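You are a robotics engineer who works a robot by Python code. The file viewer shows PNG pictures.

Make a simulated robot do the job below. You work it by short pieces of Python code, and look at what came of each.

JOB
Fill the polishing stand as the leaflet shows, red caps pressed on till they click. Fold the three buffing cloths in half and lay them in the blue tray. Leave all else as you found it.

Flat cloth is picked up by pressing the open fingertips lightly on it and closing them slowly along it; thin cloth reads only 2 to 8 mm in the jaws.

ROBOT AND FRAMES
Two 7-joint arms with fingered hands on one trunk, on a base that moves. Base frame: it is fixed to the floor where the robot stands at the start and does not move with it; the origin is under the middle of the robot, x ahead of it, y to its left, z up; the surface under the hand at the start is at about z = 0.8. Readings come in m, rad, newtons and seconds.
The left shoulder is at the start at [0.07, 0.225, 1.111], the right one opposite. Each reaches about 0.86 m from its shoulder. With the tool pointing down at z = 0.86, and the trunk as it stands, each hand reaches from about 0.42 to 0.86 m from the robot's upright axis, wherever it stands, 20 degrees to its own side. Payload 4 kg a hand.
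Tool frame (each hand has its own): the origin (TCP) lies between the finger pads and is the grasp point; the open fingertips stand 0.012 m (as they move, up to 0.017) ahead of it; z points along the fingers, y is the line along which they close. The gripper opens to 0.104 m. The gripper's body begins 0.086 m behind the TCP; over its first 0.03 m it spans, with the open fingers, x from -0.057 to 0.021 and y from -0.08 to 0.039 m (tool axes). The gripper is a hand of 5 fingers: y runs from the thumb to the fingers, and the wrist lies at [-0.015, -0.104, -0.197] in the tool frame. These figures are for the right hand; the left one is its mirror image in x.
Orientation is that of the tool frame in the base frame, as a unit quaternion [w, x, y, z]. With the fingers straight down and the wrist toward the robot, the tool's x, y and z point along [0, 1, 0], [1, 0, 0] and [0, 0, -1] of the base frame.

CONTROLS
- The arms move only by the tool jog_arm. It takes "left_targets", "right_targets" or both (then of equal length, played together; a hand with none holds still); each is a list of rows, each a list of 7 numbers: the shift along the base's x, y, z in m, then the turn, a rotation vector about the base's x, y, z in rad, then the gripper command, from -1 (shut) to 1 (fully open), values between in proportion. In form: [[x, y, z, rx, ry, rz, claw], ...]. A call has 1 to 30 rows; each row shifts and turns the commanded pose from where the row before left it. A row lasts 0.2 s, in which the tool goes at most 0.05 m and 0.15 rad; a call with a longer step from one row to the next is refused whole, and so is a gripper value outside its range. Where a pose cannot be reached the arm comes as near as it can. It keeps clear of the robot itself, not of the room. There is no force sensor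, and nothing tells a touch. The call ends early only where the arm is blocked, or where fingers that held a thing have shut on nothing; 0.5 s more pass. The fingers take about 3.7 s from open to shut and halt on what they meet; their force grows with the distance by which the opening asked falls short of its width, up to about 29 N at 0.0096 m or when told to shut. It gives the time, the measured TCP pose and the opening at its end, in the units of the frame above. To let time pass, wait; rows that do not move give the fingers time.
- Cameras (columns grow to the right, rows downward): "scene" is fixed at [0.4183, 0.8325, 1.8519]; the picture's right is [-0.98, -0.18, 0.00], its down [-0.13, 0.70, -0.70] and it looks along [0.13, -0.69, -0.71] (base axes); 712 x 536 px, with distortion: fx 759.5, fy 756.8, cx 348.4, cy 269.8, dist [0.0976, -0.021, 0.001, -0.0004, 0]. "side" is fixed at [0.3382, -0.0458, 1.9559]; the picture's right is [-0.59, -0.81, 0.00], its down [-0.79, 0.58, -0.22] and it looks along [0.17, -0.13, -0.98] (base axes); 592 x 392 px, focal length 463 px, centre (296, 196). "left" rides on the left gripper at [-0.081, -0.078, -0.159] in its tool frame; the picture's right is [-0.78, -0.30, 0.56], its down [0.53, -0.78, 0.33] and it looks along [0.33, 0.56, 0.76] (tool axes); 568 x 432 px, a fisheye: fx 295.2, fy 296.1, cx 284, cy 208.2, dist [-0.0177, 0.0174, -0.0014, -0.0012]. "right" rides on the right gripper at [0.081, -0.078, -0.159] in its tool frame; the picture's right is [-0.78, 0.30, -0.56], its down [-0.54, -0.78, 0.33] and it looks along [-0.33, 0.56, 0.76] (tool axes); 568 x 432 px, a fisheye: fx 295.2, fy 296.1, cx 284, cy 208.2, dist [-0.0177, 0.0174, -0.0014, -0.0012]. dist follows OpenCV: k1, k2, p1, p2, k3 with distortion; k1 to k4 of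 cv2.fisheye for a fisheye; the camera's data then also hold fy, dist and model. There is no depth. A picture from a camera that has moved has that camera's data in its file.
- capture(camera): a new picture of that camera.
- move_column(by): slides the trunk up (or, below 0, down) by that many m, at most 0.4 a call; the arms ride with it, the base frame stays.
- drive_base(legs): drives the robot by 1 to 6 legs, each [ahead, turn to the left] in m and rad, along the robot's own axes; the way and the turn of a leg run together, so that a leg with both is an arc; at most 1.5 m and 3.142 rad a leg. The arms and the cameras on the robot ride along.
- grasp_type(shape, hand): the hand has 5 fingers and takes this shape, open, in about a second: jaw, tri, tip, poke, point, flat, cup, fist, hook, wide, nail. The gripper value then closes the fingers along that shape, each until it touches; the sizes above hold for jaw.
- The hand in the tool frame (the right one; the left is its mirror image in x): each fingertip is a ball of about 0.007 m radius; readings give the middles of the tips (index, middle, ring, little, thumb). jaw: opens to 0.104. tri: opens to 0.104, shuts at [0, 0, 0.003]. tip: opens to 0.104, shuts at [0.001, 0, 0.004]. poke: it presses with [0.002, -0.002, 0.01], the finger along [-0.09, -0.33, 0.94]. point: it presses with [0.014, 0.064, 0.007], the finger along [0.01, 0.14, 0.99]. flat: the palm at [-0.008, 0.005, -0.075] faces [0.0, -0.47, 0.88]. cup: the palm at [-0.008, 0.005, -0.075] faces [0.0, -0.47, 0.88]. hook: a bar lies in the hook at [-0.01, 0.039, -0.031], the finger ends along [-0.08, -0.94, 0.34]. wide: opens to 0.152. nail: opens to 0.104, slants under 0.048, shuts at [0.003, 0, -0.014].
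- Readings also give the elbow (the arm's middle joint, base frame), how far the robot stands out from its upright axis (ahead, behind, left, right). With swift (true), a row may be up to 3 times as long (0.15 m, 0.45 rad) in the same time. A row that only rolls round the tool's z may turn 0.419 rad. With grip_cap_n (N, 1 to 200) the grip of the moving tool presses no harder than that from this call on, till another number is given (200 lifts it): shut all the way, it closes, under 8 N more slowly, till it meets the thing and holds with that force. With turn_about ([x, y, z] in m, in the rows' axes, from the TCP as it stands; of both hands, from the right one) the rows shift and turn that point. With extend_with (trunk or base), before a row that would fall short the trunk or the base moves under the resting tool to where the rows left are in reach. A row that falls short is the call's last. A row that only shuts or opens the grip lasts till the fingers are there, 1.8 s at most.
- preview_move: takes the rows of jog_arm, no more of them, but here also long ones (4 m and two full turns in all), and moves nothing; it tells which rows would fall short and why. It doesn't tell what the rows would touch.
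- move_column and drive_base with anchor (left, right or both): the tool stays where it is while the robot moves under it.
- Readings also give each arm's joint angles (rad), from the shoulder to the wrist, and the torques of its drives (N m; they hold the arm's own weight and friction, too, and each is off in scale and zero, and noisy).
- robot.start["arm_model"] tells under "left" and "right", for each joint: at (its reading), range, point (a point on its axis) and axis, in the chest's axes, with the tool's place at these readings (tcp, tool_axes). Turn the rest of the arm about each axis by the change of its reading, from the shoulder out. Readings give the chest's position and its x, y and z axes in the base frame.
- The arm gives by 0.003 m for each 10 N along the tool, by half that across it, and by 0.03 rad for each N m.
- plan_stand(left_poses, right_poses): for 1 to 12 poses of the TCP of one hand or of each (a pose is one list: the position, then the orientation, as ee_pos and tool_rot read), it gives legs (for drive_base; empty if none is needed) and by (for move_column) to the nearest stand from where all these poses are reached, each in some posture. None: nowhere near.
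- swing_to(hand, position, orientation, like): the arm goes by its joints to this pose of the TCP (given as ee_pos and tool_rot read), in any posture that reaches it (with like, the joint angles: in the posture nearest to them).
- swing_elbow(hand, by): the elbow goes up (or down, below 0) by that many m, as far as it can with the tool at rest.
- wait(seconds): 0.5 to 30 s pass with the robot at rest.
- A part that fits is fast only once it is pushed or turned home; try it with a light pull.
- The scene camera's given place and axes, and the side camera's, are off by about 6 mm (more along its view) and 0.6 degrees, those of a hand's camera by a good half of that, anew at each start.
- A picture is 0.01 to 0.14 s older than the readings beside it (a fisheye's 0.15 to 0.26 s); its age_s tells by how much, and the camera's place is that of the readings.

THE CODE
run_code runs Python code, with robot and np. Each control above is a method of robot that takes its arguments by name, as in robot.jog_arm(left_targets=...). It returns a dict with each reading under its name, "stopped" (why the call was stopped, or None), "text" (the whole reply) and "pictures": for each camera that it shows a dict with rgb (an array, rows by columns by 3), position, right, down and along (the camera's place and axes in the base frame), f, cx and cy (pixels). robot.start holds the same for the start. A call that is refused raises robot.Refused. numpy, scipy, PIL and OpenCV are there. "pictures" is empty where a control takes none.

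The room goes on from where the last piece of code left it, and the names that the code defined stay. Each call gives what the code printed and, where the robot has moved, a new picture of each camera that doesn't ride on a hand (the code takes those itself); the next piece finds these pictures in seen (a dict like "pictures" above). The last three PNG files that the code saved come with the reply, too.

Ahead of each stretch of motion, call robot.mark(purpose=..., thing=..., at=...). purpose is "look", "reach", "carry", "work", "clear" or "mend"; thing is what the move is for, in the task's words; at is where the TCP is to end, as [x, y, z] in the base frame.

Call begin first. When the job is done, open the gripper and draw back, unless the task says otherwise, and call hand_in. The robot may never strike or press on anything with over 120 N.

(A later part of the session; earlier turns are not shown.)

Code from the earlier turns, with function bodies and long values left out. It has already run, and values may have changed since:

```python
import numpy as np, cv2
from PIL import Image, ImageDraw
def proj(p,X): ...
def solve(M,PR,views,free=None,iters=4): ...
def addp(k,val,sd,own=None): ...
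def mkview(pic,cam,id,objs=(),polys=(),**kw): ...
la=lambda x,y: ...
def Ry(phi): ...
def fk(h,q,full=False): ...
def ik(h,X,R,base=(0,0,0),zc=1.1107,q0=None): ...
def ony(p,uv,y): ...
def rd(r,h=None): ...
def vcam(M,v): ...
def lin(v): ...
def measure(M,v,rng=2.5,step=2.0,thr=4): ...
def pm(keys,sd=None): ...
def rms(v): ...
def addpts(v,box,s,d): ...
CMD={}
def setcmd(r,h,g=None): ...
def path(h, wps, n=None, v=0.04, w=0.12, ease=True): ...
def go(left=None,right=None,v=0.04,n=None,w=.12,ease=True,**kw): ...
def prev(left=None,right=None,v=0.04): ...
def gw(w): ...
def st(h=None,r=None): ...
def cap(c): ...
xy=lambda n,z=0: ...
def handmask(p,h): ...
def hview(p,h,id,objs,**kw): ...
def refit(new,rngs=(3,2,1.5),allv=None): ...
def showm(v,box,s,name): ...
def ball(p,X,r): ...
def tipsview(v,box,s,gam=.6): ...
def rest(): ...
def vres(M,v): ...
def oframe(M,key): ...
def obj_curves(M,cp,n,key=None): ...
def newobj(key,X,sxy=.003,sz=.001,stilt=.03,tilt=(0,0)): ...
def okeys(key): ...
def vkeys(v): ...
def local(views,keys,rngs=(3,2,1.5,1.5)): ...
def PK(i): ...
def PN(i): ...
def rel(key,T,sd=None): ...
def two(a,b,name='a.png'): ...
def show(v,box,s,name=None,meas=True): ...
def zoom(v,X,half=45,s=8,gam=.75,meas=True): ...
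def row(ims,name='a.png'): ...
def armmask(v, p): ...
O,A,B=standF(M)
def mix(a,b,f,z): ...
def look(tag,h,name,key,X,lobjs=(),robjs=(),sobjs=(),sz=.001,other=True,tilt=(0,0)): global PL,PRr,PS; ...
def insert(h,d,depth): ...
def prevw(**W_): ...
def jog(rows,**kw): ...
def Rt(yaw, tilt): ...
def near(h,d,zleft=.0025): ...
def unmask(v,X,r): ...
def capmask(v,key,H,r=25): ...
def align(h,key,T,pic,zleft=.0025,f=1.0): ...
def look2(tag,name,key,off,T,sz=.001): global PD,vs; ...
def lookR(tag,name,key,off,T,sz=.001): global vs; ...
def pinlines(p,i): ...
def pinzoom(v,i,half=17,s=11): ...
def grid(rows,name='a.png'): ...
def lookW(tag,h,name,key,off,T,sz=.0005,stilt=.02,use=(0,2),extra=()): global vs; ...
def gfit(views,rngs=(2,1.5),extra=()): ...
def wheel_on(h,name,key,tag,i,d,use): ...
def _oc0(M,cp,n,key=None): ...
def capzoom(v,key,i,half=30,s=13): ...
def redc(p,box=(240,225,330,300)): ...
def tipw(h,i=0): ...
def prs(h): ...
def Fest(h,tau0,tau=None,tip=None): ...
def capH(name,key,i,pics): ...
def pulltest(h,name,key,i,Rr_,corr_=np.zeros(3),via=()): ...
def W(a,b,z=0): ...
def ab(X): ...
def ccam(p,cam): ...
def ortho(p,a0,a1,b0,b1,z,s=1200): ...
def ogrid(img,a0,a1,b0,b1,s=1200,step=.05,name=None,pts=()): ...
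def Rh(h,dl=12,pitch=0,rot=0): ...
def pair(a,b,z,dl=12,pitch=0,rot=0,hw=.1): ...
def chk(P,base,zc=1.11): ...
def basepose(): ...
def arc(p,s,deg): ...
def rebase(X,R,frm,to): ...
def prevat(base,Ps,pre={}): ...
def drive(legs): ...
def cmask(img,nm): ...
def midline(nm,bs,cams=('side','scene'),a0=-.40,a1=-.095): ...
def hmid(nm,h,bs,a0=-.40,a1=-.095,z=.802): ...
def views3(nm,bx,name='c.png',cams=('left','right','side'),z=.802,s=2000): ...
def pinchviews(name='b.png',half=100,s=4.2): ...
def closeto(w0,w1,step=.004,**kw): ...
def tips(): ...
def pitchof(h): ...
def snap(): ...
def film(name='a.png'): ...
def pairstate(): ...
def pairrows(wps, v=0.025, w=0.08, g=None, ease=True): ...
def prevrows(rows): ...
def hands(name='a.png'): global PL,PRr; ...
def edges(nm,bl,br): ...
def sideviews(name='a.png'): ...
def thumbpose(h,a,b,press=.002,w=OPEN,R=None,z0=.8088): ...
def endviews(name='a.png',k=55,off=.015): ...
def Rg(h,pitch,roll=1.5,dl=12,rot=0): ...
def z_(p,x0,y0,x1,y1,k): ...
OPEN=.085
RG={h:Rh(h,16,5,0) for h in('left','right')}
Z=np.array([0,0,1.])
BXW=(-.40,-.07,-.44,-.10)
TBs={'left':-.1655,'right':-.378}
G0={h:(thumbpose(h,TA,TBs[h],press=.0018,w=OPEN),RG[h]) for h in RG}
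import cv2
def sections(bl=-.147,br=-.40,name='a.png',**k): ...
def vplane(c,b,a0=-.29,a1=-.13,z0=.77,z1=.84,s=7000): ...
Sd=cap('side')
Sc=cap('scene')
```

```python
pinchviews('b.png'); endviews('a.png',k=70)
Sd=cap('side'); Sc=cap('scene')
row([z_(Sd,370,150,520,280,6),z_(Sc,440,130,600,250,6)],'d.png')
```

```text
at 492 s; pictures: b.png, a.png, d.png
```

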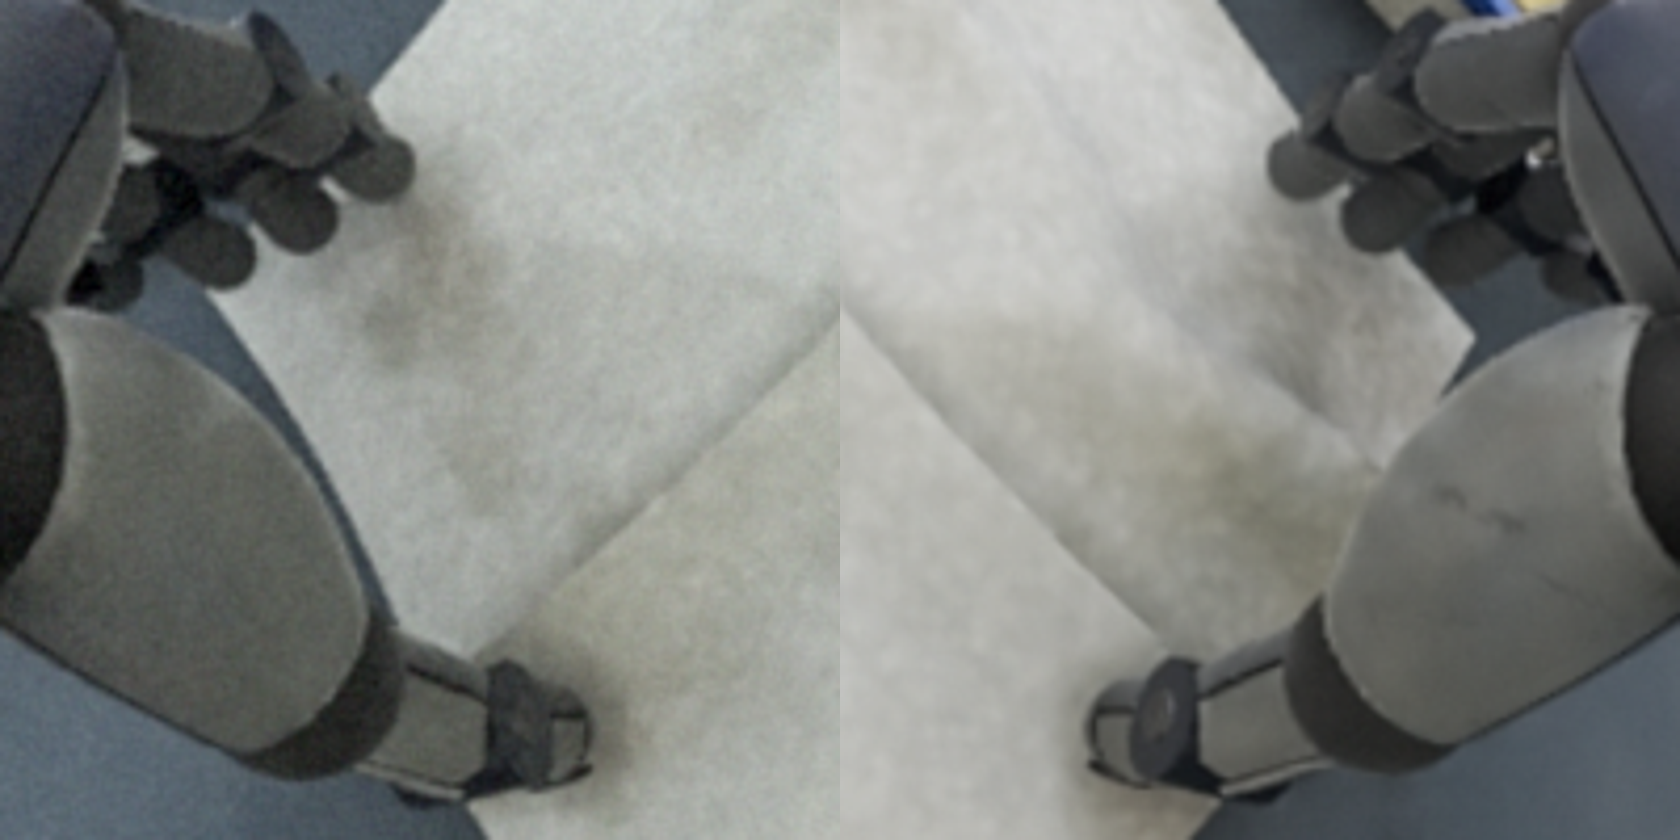

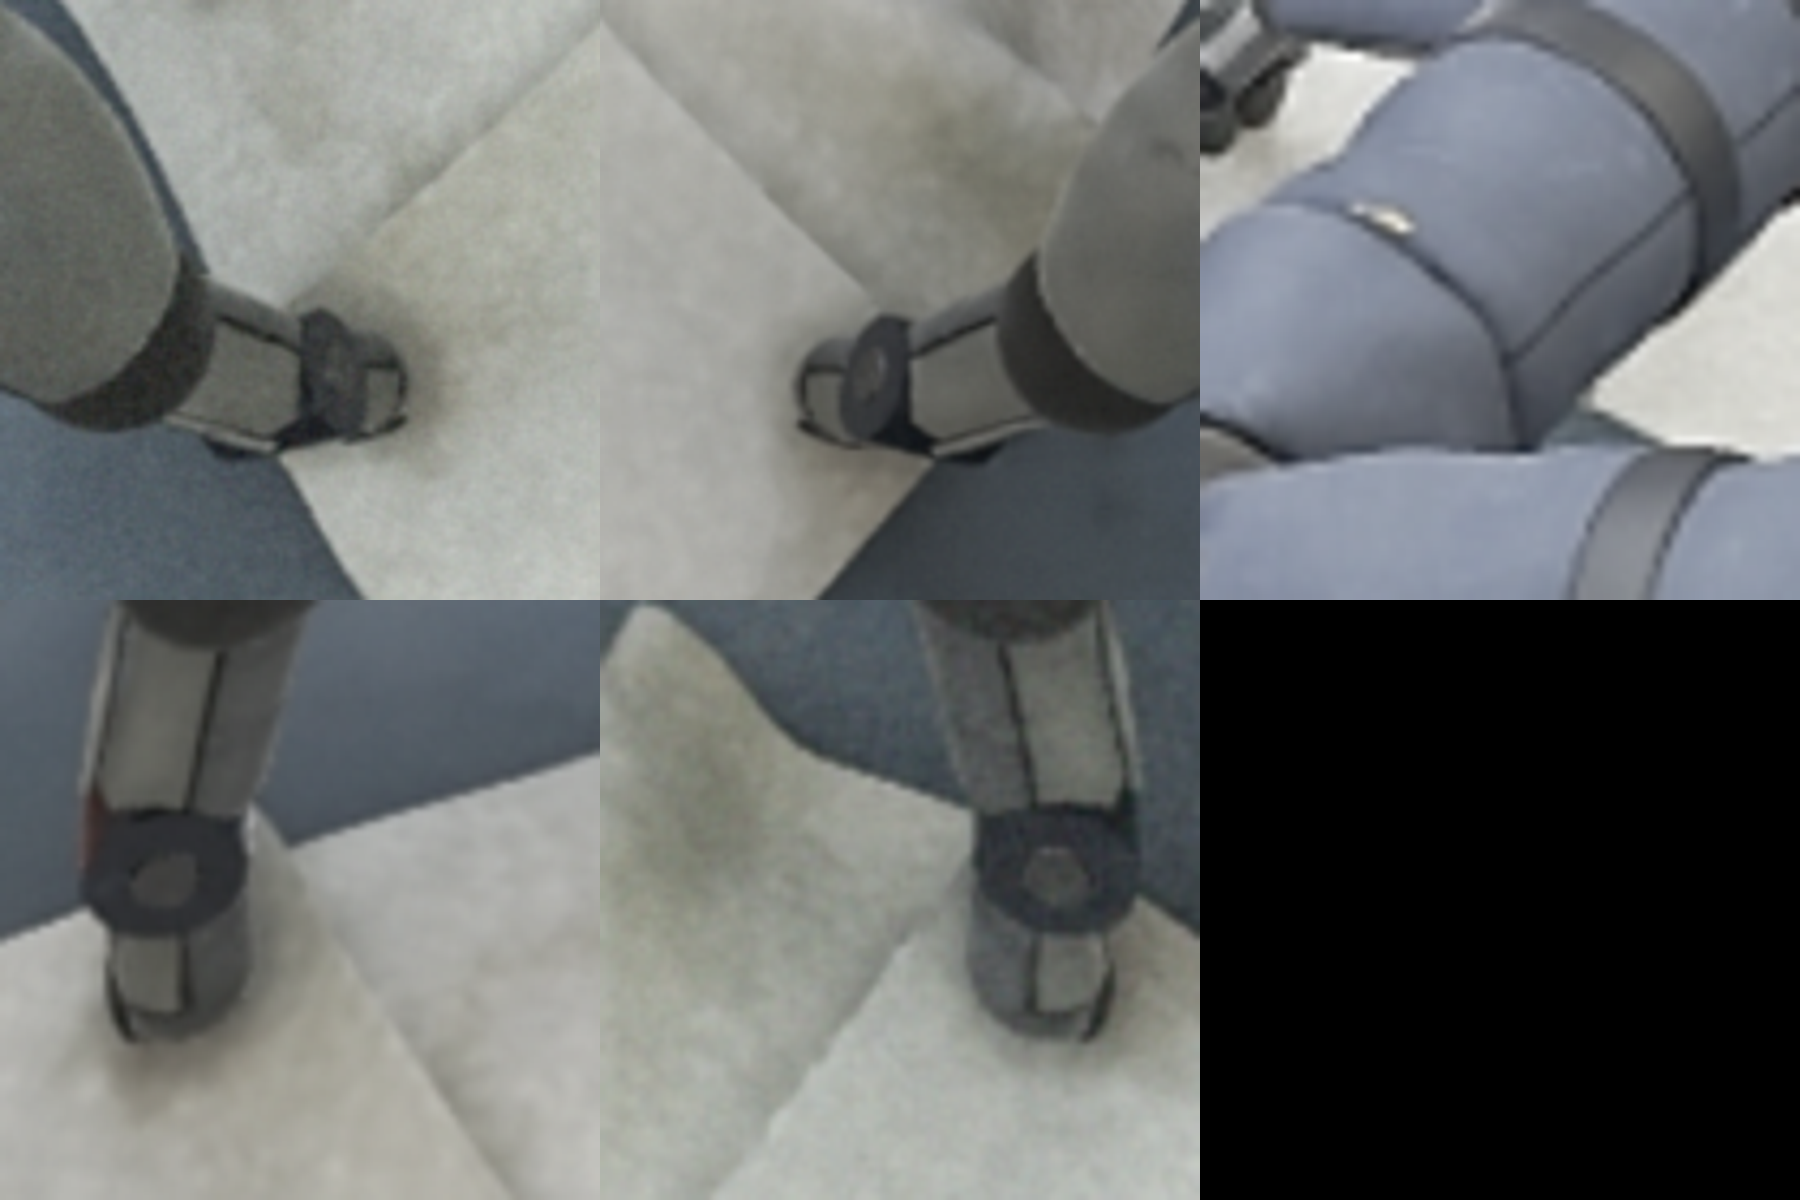

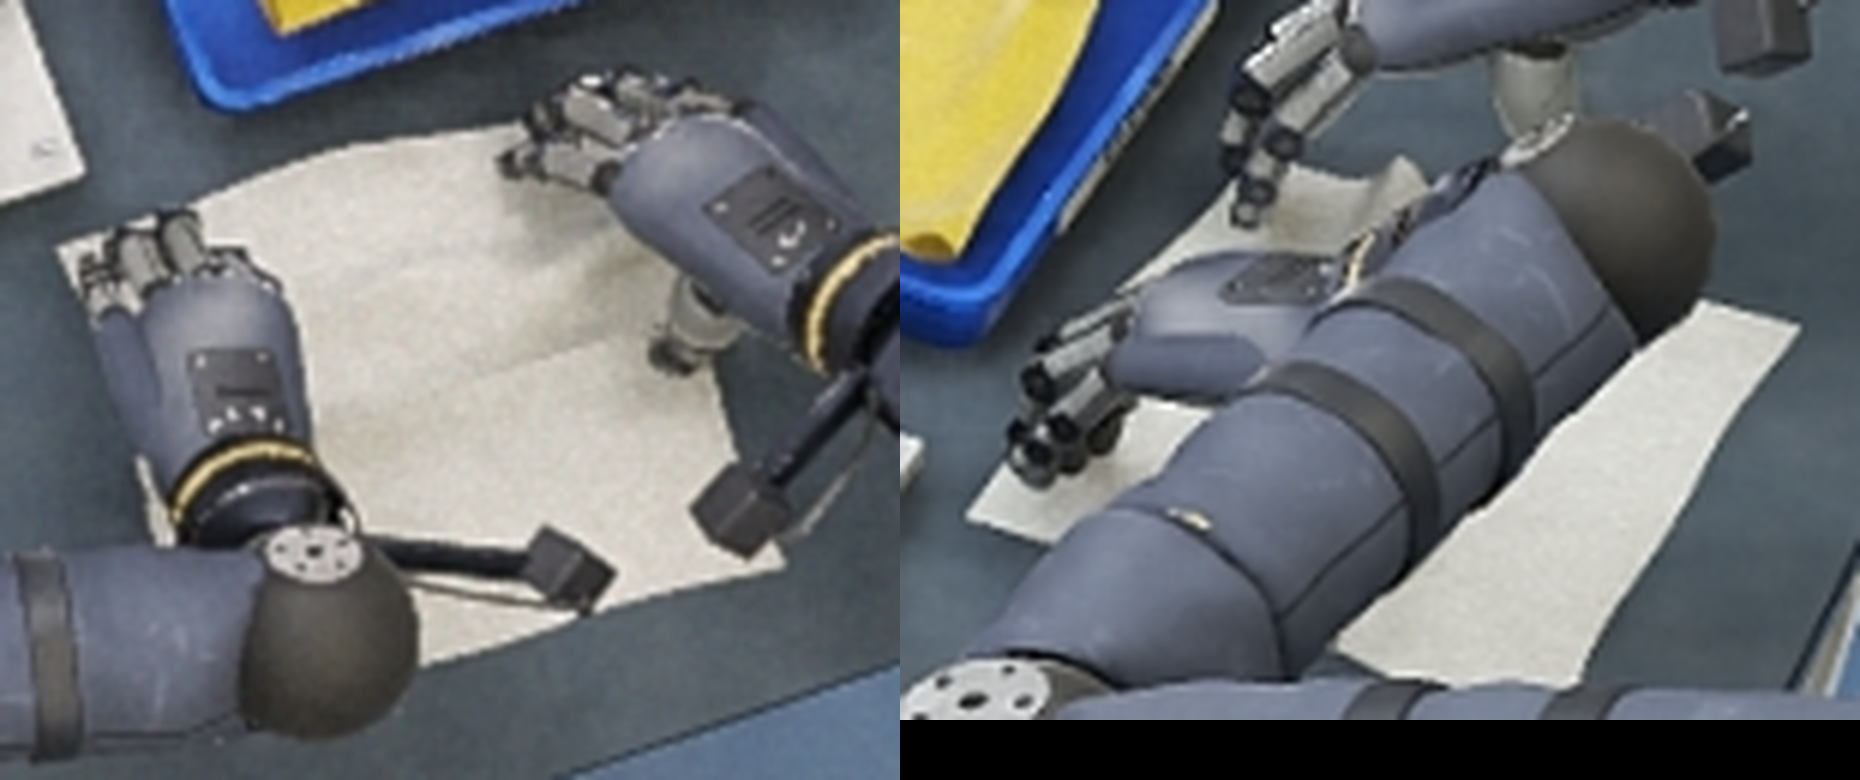

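```python
robot.mark(purpose='mend',thing='white buffing cloth',at=[float(x) for x in (G0['left'][0]+G0['right'][0])/2+A*(-.012)])
r=go(**{h:[(G0[h][0]+A*.049+Z*.005,RG[h],None),(G0[h][0]+A*.038+Z*.005,RG[h],None),(G0[h][0]+A*.035,RG[h],None)] for h in RG},v=.005)
r=go(**{h:[(G0[h][0]+A*(-.013),RG[h],None)] for h in RG},v=.007)
tips(); edges('white',TBs['left'],TBs['right']); views3('white',BXW,'c.png'); hands('a.png')
```

```text
left F [0.8 2.  5.1] tips a [-0.1945, -0.1905, -0.2893] z [0.815, 0.8163, 0.8198, 0.8079] w 0.0875
right F [2.  0.  5.2] tips a [-0.1972, -0.1905, -0.2797] z [0.8163, 0.8161, 0.8204, 0.8081] w 0.0791
left far/near [[-0.2775, -0.358], [-0.1105, -0.353], [-0.1185, -0.3225]] mid [-0.3177 -0.2318 -0.2205]
right far/near [[-0.1215, -0.327], [-0.1155, -0.358], [-0.244, -0.3655]] mid [-0.2242 -0.2368 -0.3048]
at 496 s; pictures: scene, side, a.png
```

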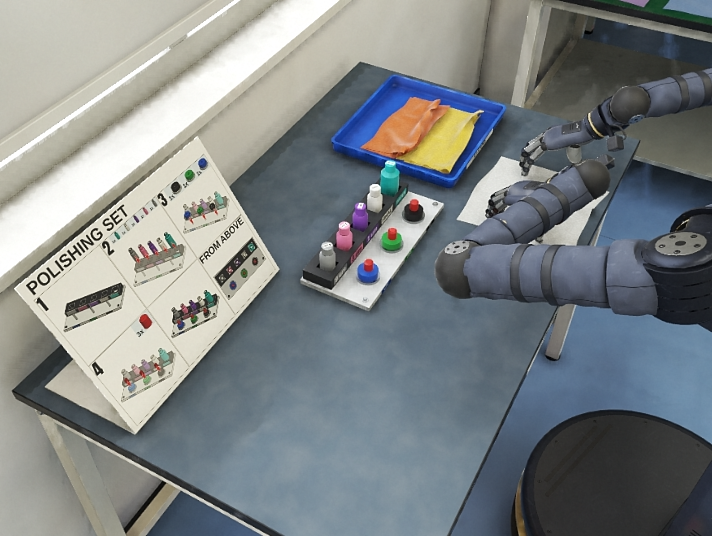

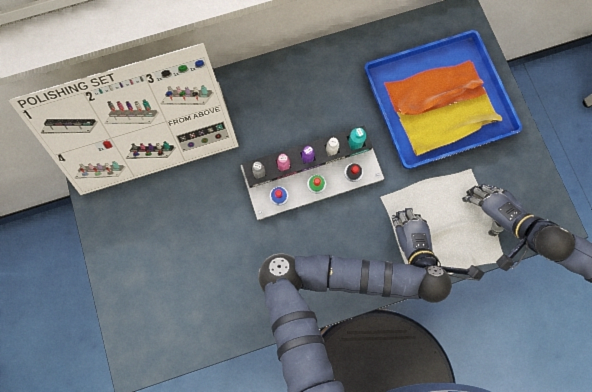

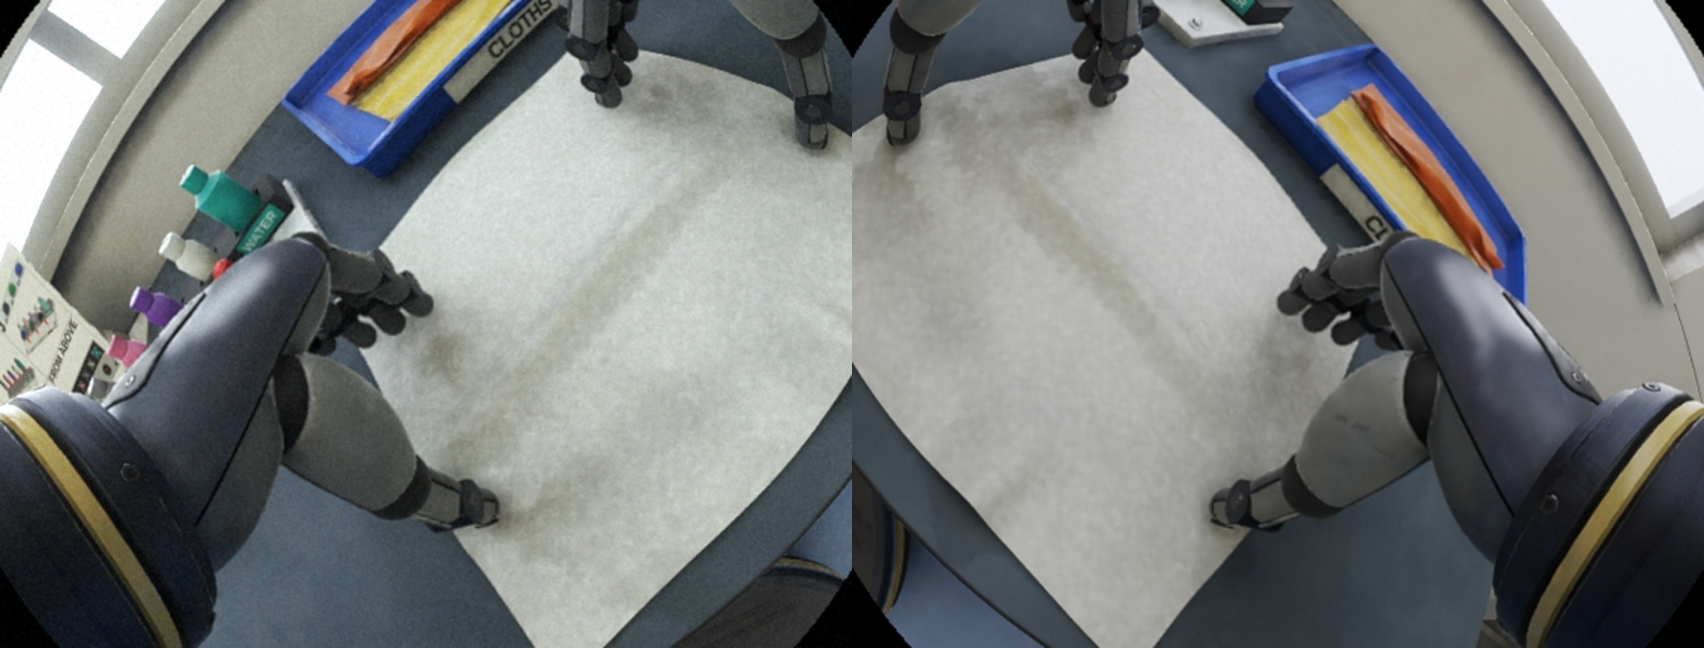

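View /workdir/runs/start0/c.png

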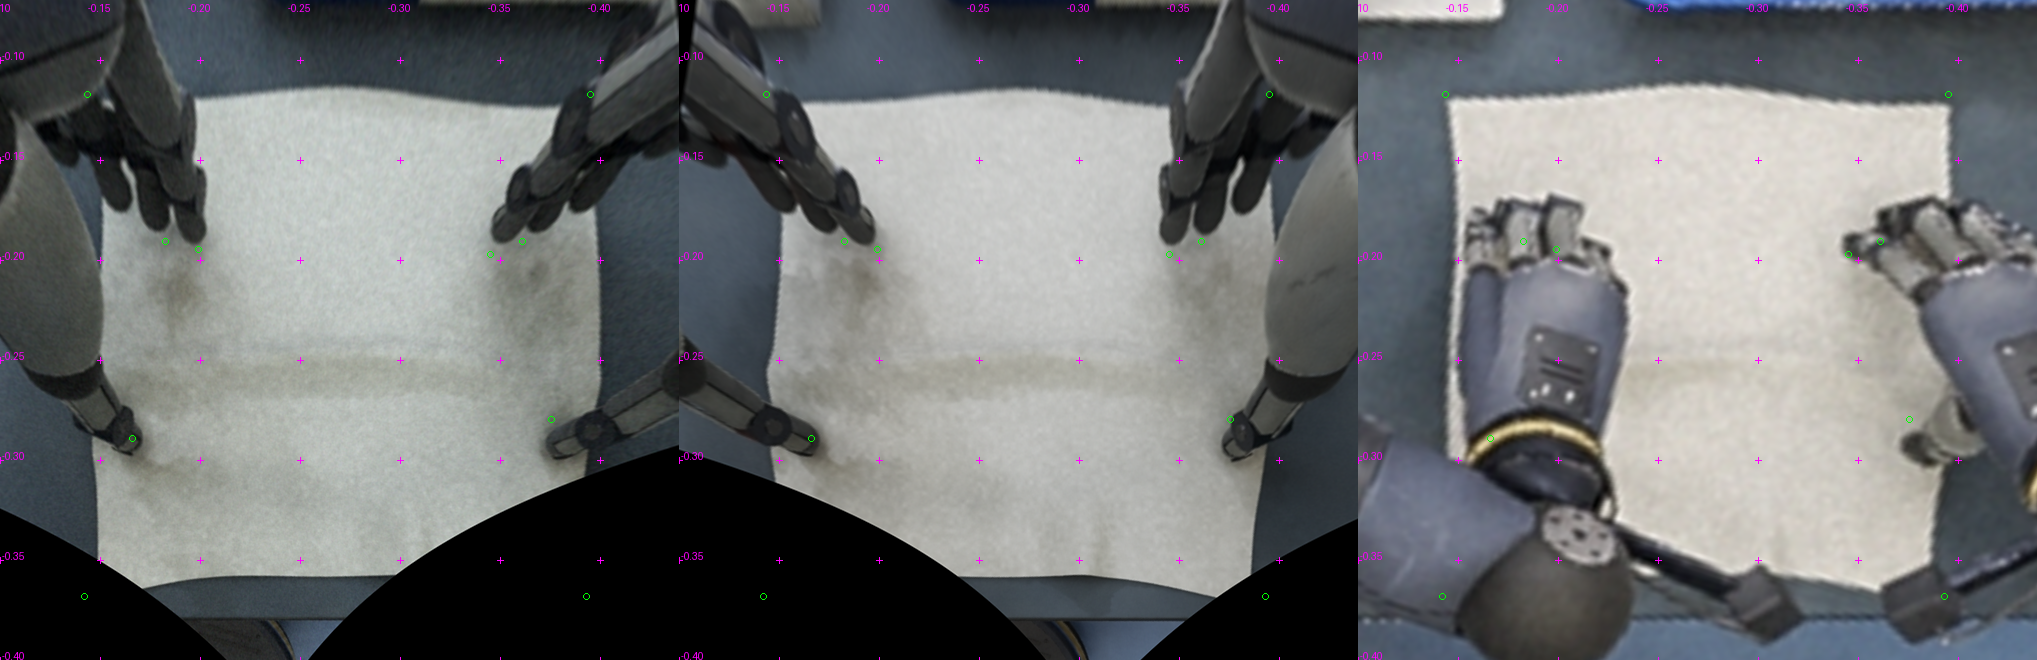

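```python
RG={h:Rg(h,5) for h in('left','right')}
W2=.022
TA2={'left':-.2640,'right':-.2670}; TBs={'left':-.1665,'right':-.378}
G0={h:(thumbpose(h,TA2[h],TBs[h],press=.0018,w=W2),RG[h]) for h in RG}
for h in G0: print(h,ab(G0[h][0]).round(4),G0[h][0][2].round(4))
robot.mark(purpose='reach',thing='white buffing cloth',at=[float(x) for x in (G0['left'][0]+G0['right'][0])/2])
rows={}
for h in RG:
    x=path(h,[(CMD[h]['p']+Z*.007,None,None),(G0[h][0]+Z*.009,RG[h],None)],n=10)
    x[:2,6]=gw(OPEN); x[2:,6]=gw(W2); rows[h]=x
r=jog(rows)
st(); tau={h:np.array(r[h+'_joint torques']) for h in RG}; tips(); views3('white',BXW,'c.png')
```

```text
left [-0.2452 -0.1706] 0.8113
right [-0.2482 -0.3739] 0.8113
left [ 0.2857 -0.3568  0.8203] err mm [ 0.9 -0.   0. ] yaw -30.2 roterr [-0.002  0.003  0.001] w 0.0219 q [ 1.14  0.31 -1.52  2.08  0.44 -1.86  1.65] el [0.387, -0.057, 0.978]
right [ 0.2196 -0.5489  0.8196] err mm [ 1.3 -0.  -0.7] yaw -6.0 roterr [ 0.003 -0.002  0.004] w 0.0219 q [ 1.13  1.1  -1.4   2.12  0.8  -0.88  0.7 ] el [-0.192, -0.648, 1.043]
t 498.9 stopped None chest z 1.1119
left F [0. 0. 0.] tips a [-0.2279, -0.2244, -0.2616] z [0.8174, 0.8182, 0.8233, 0.816] w 0.0219
right F [0. 0. 0.] tips a [-0.2303, -0.2271, -0.265] z [0.8171, 0.8174, 0.8229, 0.8148] w 0.0219
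at 499 s; pictures: scene, side
```

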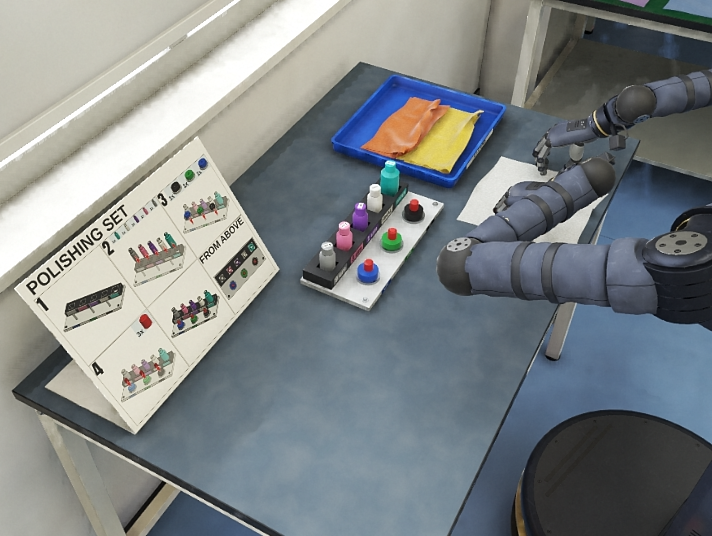

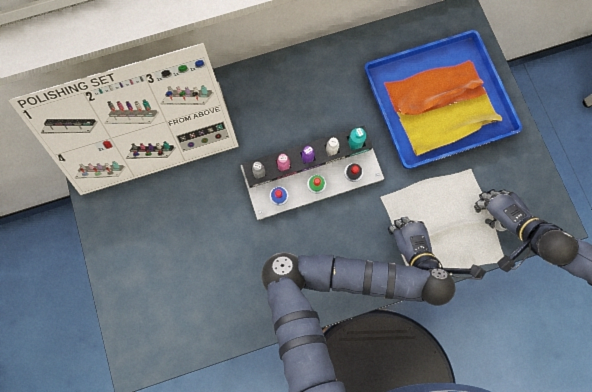

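View /workdir/runs/start0/c.png

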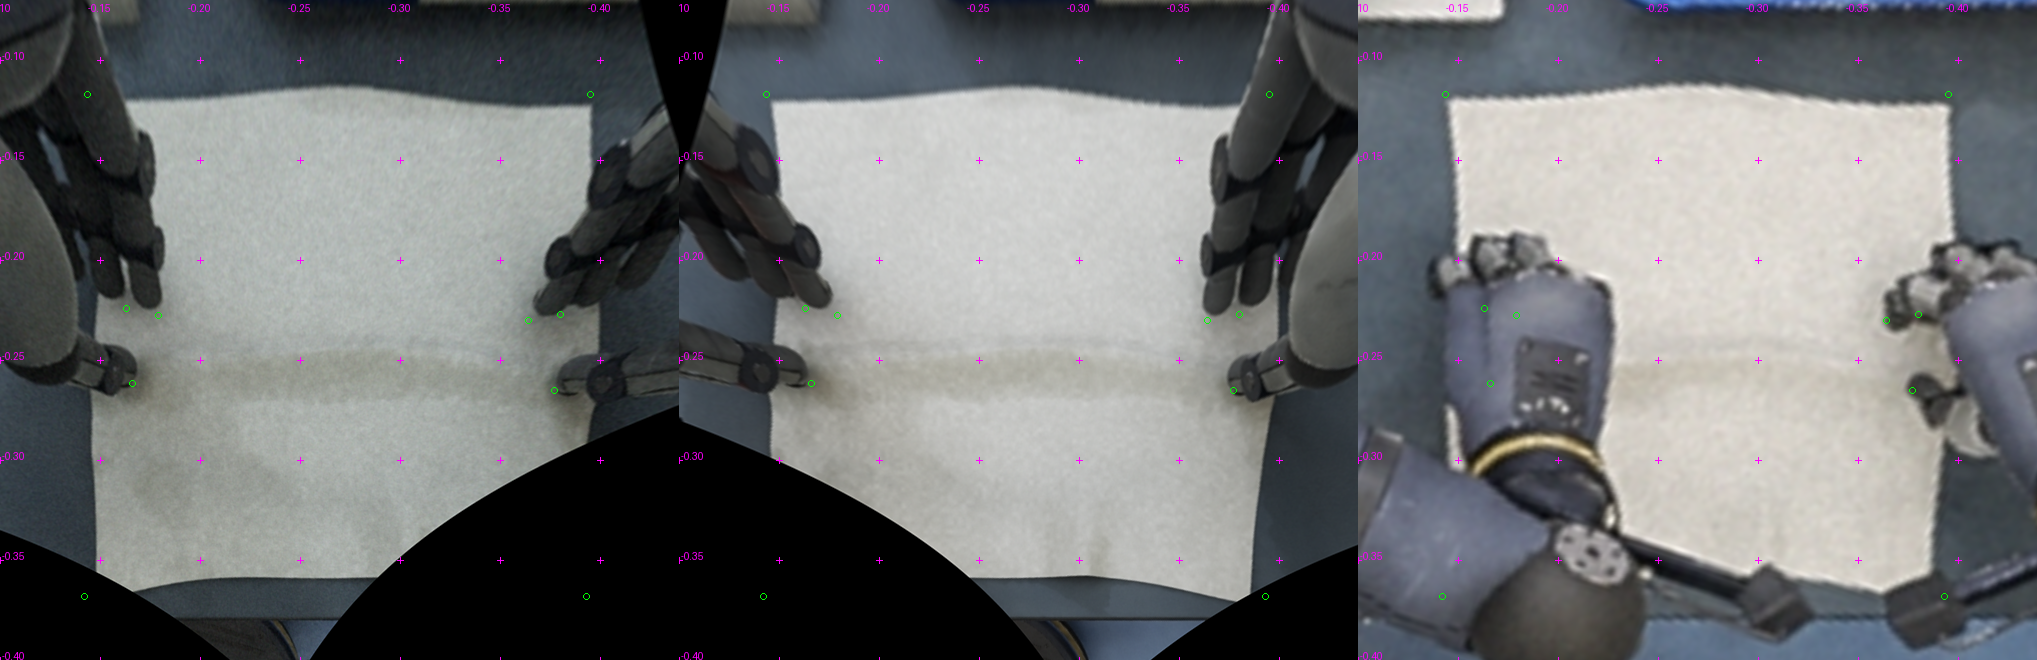

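```python
RG={'left':Rg('left',6.5),'right':Rg('right',5.5)}
TA2={'left':-.2620,'right':-.2640}
G0={h:(thumbpose(h,TA2[h],TBs[h],press=.0018,w=W2),RG[h]) for h in RG}
r=go(**{h:[(G0[h][0],RG[h],None)] for h in RG},v=.004)
tips()
robot.mark(purpose='work',thing='white buffing cloth',at=[float(x) for x in (G0['left'][0]+G0['right'][0])/2+A*.02])
r=go(**{h:[(G0[h][0]+A*.019,RG[h],None)] for h in RG},v=.004)
tips(); views3('white',BXW,'c.png'); hands('a.png'); sections(name='b.png',a0=-.29,a1=-.13)
```

```text
left F [-0.1 -0.3  3.1] tips a [-0.2271, -0.2236, -0.2605] z [0.8117, 0.8126, 0.8178, 0.8094] w 0.0219
right F [-2.4 -0.5  7.6] tips a [-0.2281, -0.225, -0.264] z [0.8118, 0.8122, 0.8179, 0.8097] w 0.0221
left F [-2.1 -0.7  2.2] tips a [-0.2092, -0.2056, -0.2398] z [0.8111, 0.812, 0.8172, 0.8099] w 0.0208
right F [-5.1 -1.8  5.4] tips a [-0.2099, -0.2068, -0.2423] z [0.811, 0.8115, 0.8171, 0.81] w 0.0213
at 502 s; pictures: scene, side, a.png, b.png
```

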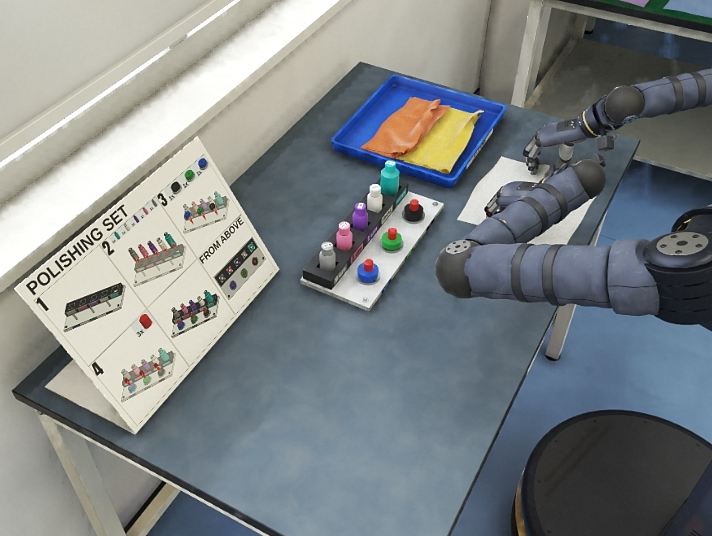

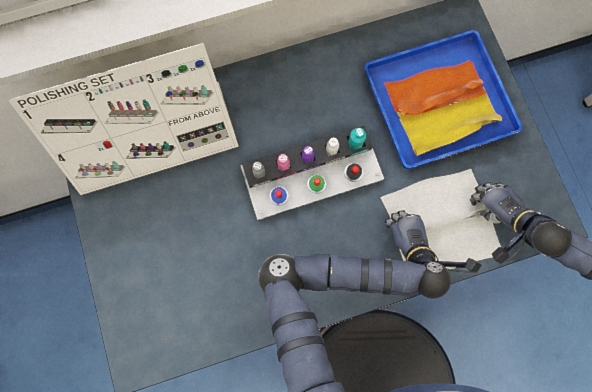

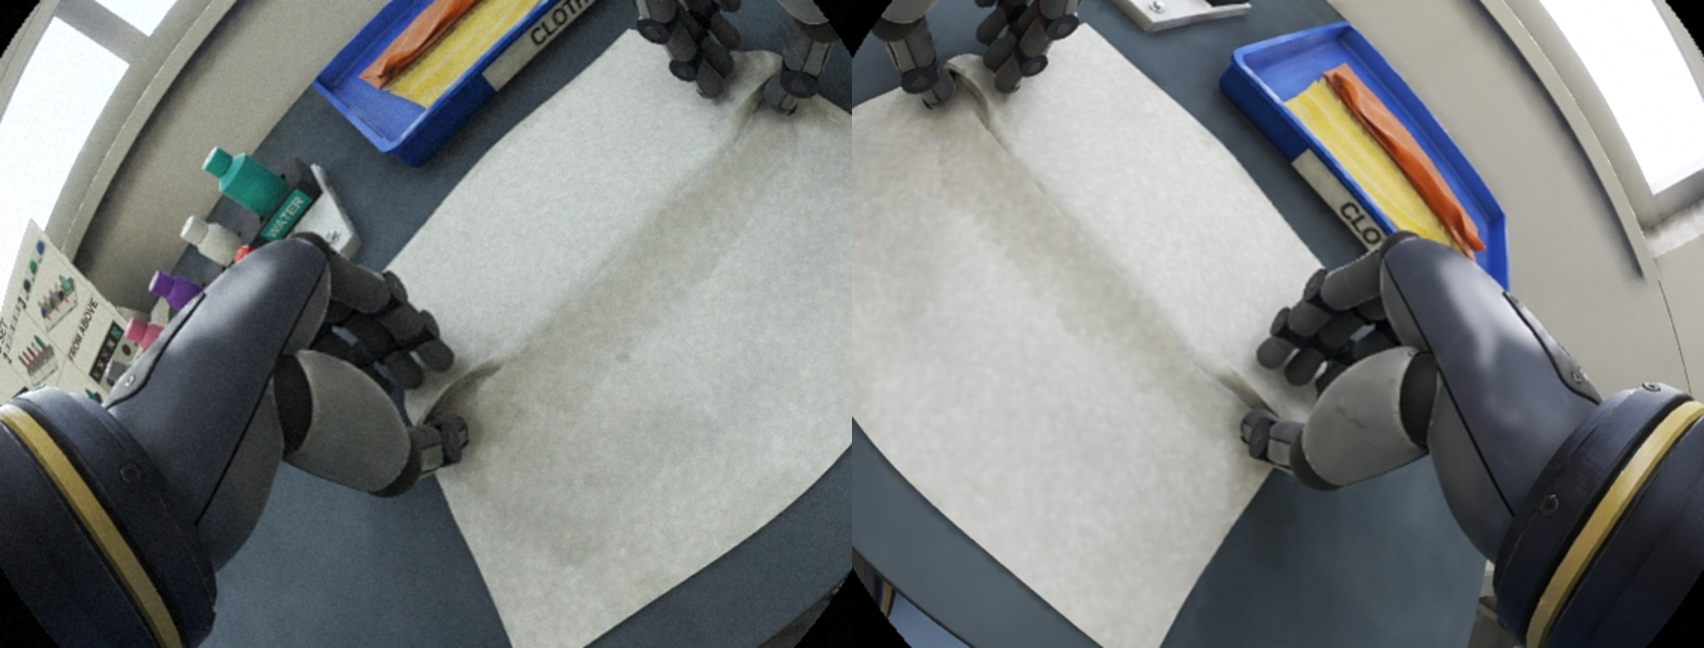

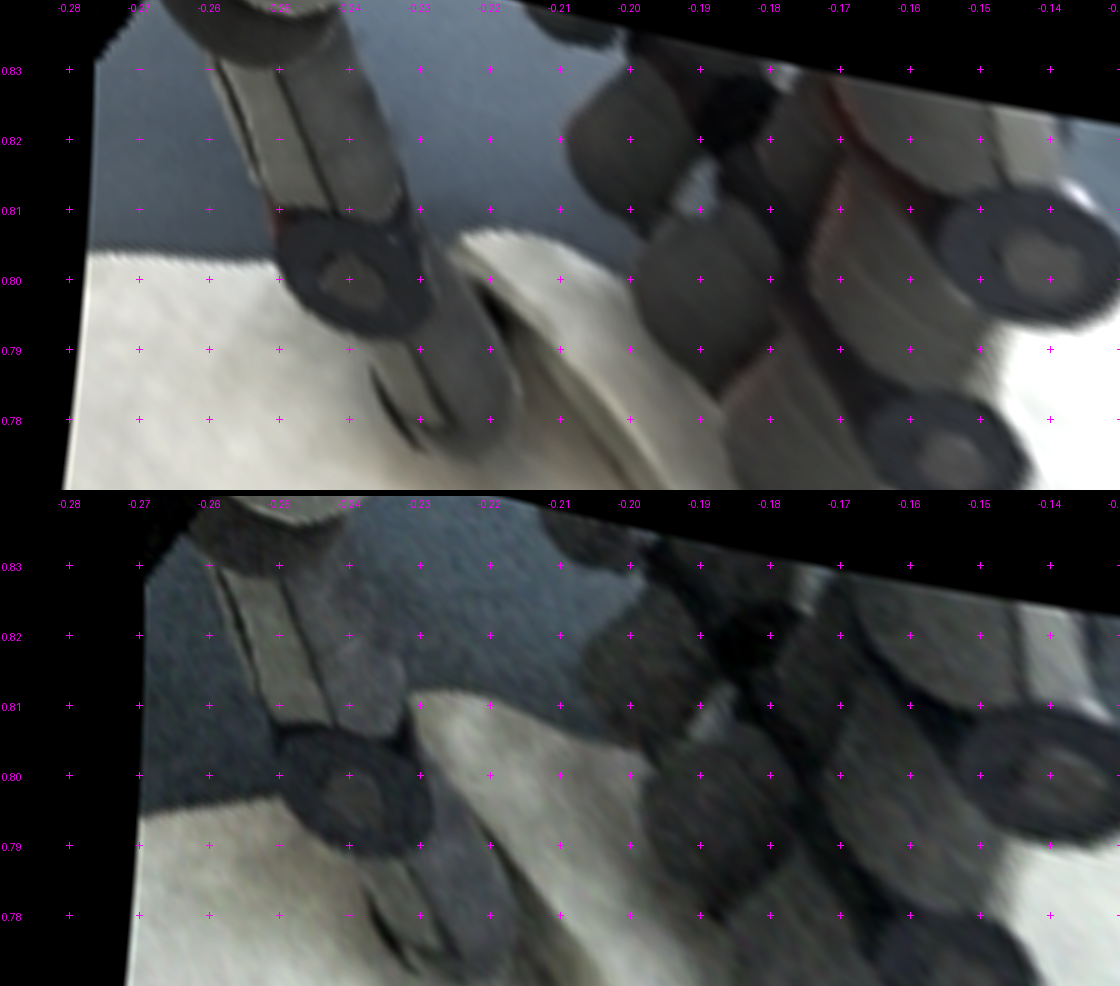

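View /workdir/runs/start0/c.png

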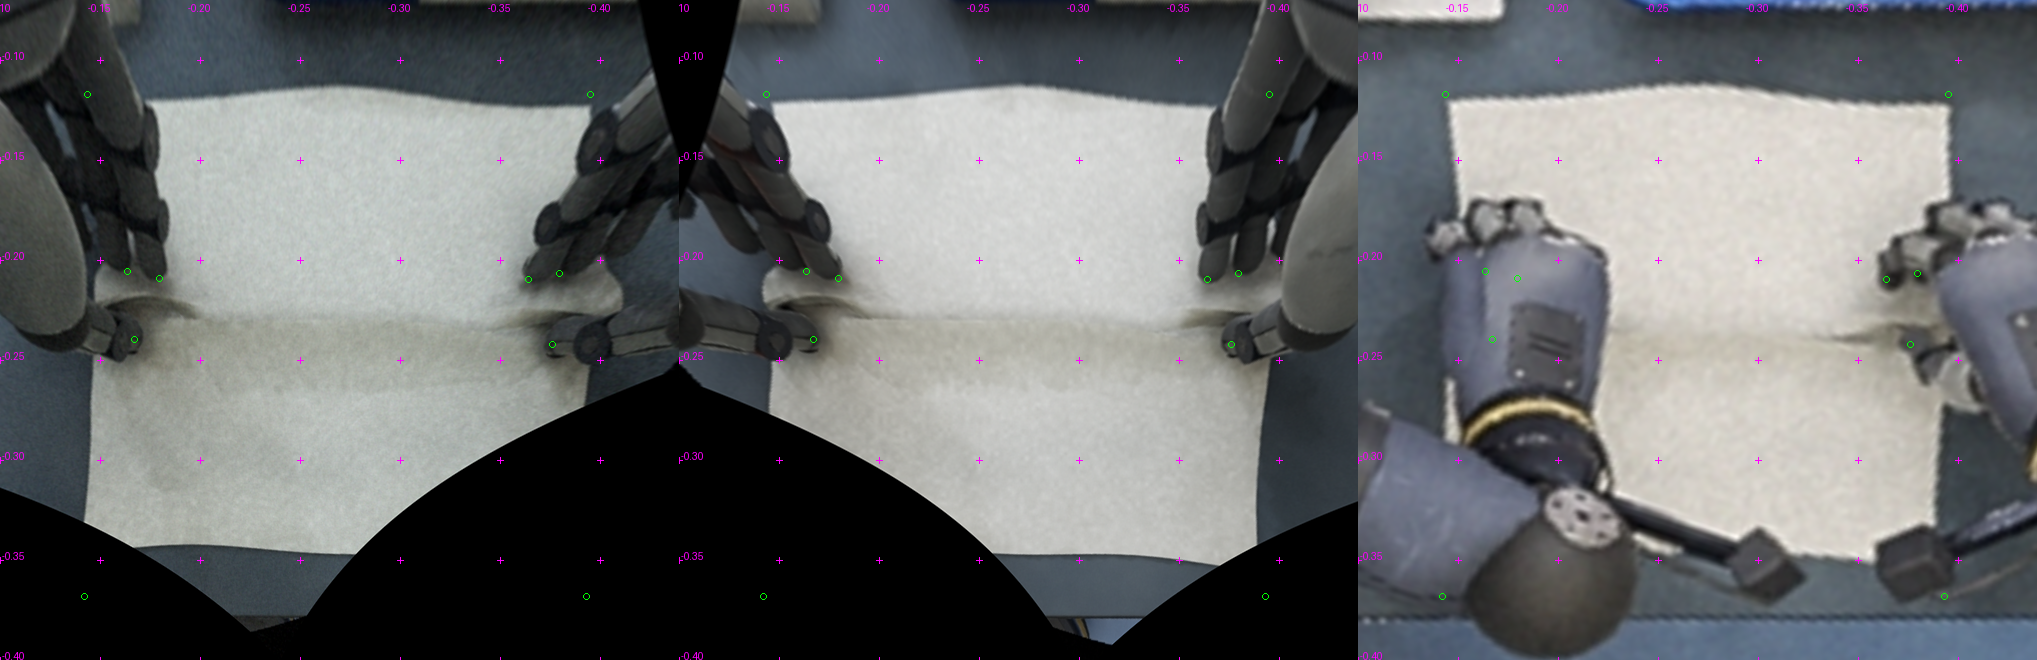

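```python
RG={'left':Rg('left',4.5),'right':Rg('right',4.0)}
W3={'left':.041,'right':.047}
TA3={'left':-.2585,'right':-.2645}
G0={h:(thumbpose(h,TA3[h],TBs[h],press=.0018,w=W3[h]),RG[h]) for h in RG}
robot.mark(purpose='mend',thing='white buffing cloth',at=[float(x) for x in (G0['left'][0]+G0['right'][0])/2])
rows={}
for h in RG:
    x=path(h,[(CMD[h]['p']+Z*.005-A*.001,None,None),(G0[h][0]+Z*.007,RG[h],None)],n=7)
    x[:2,6]=gw(W2); x[2:,6]=gw(W3[h]); rows[h]=x
r=jog(rows)
tau={h:np.array(r[h+'_joint torques']) for h in RG}; tips(); views3('white',BXW,'c.png'); hands('a.png'); sections(name='b.png',a0=-.29,a1=-.13)
```

```text
left F [0. 0. 0.] tips a [-0.2031, -0.1997, -0.2568] z [0.8156, 0.8163, 0.821, 0.8131] w 0.0392
right F [0. 0. 0.] tips a [-0.2026, -0.1998, -0.2628] z [0.8163, 0.8168, 0.8224, 0.8134] w 0.0478
at 504 s; pictures: scene, side, a.png, b.png
```

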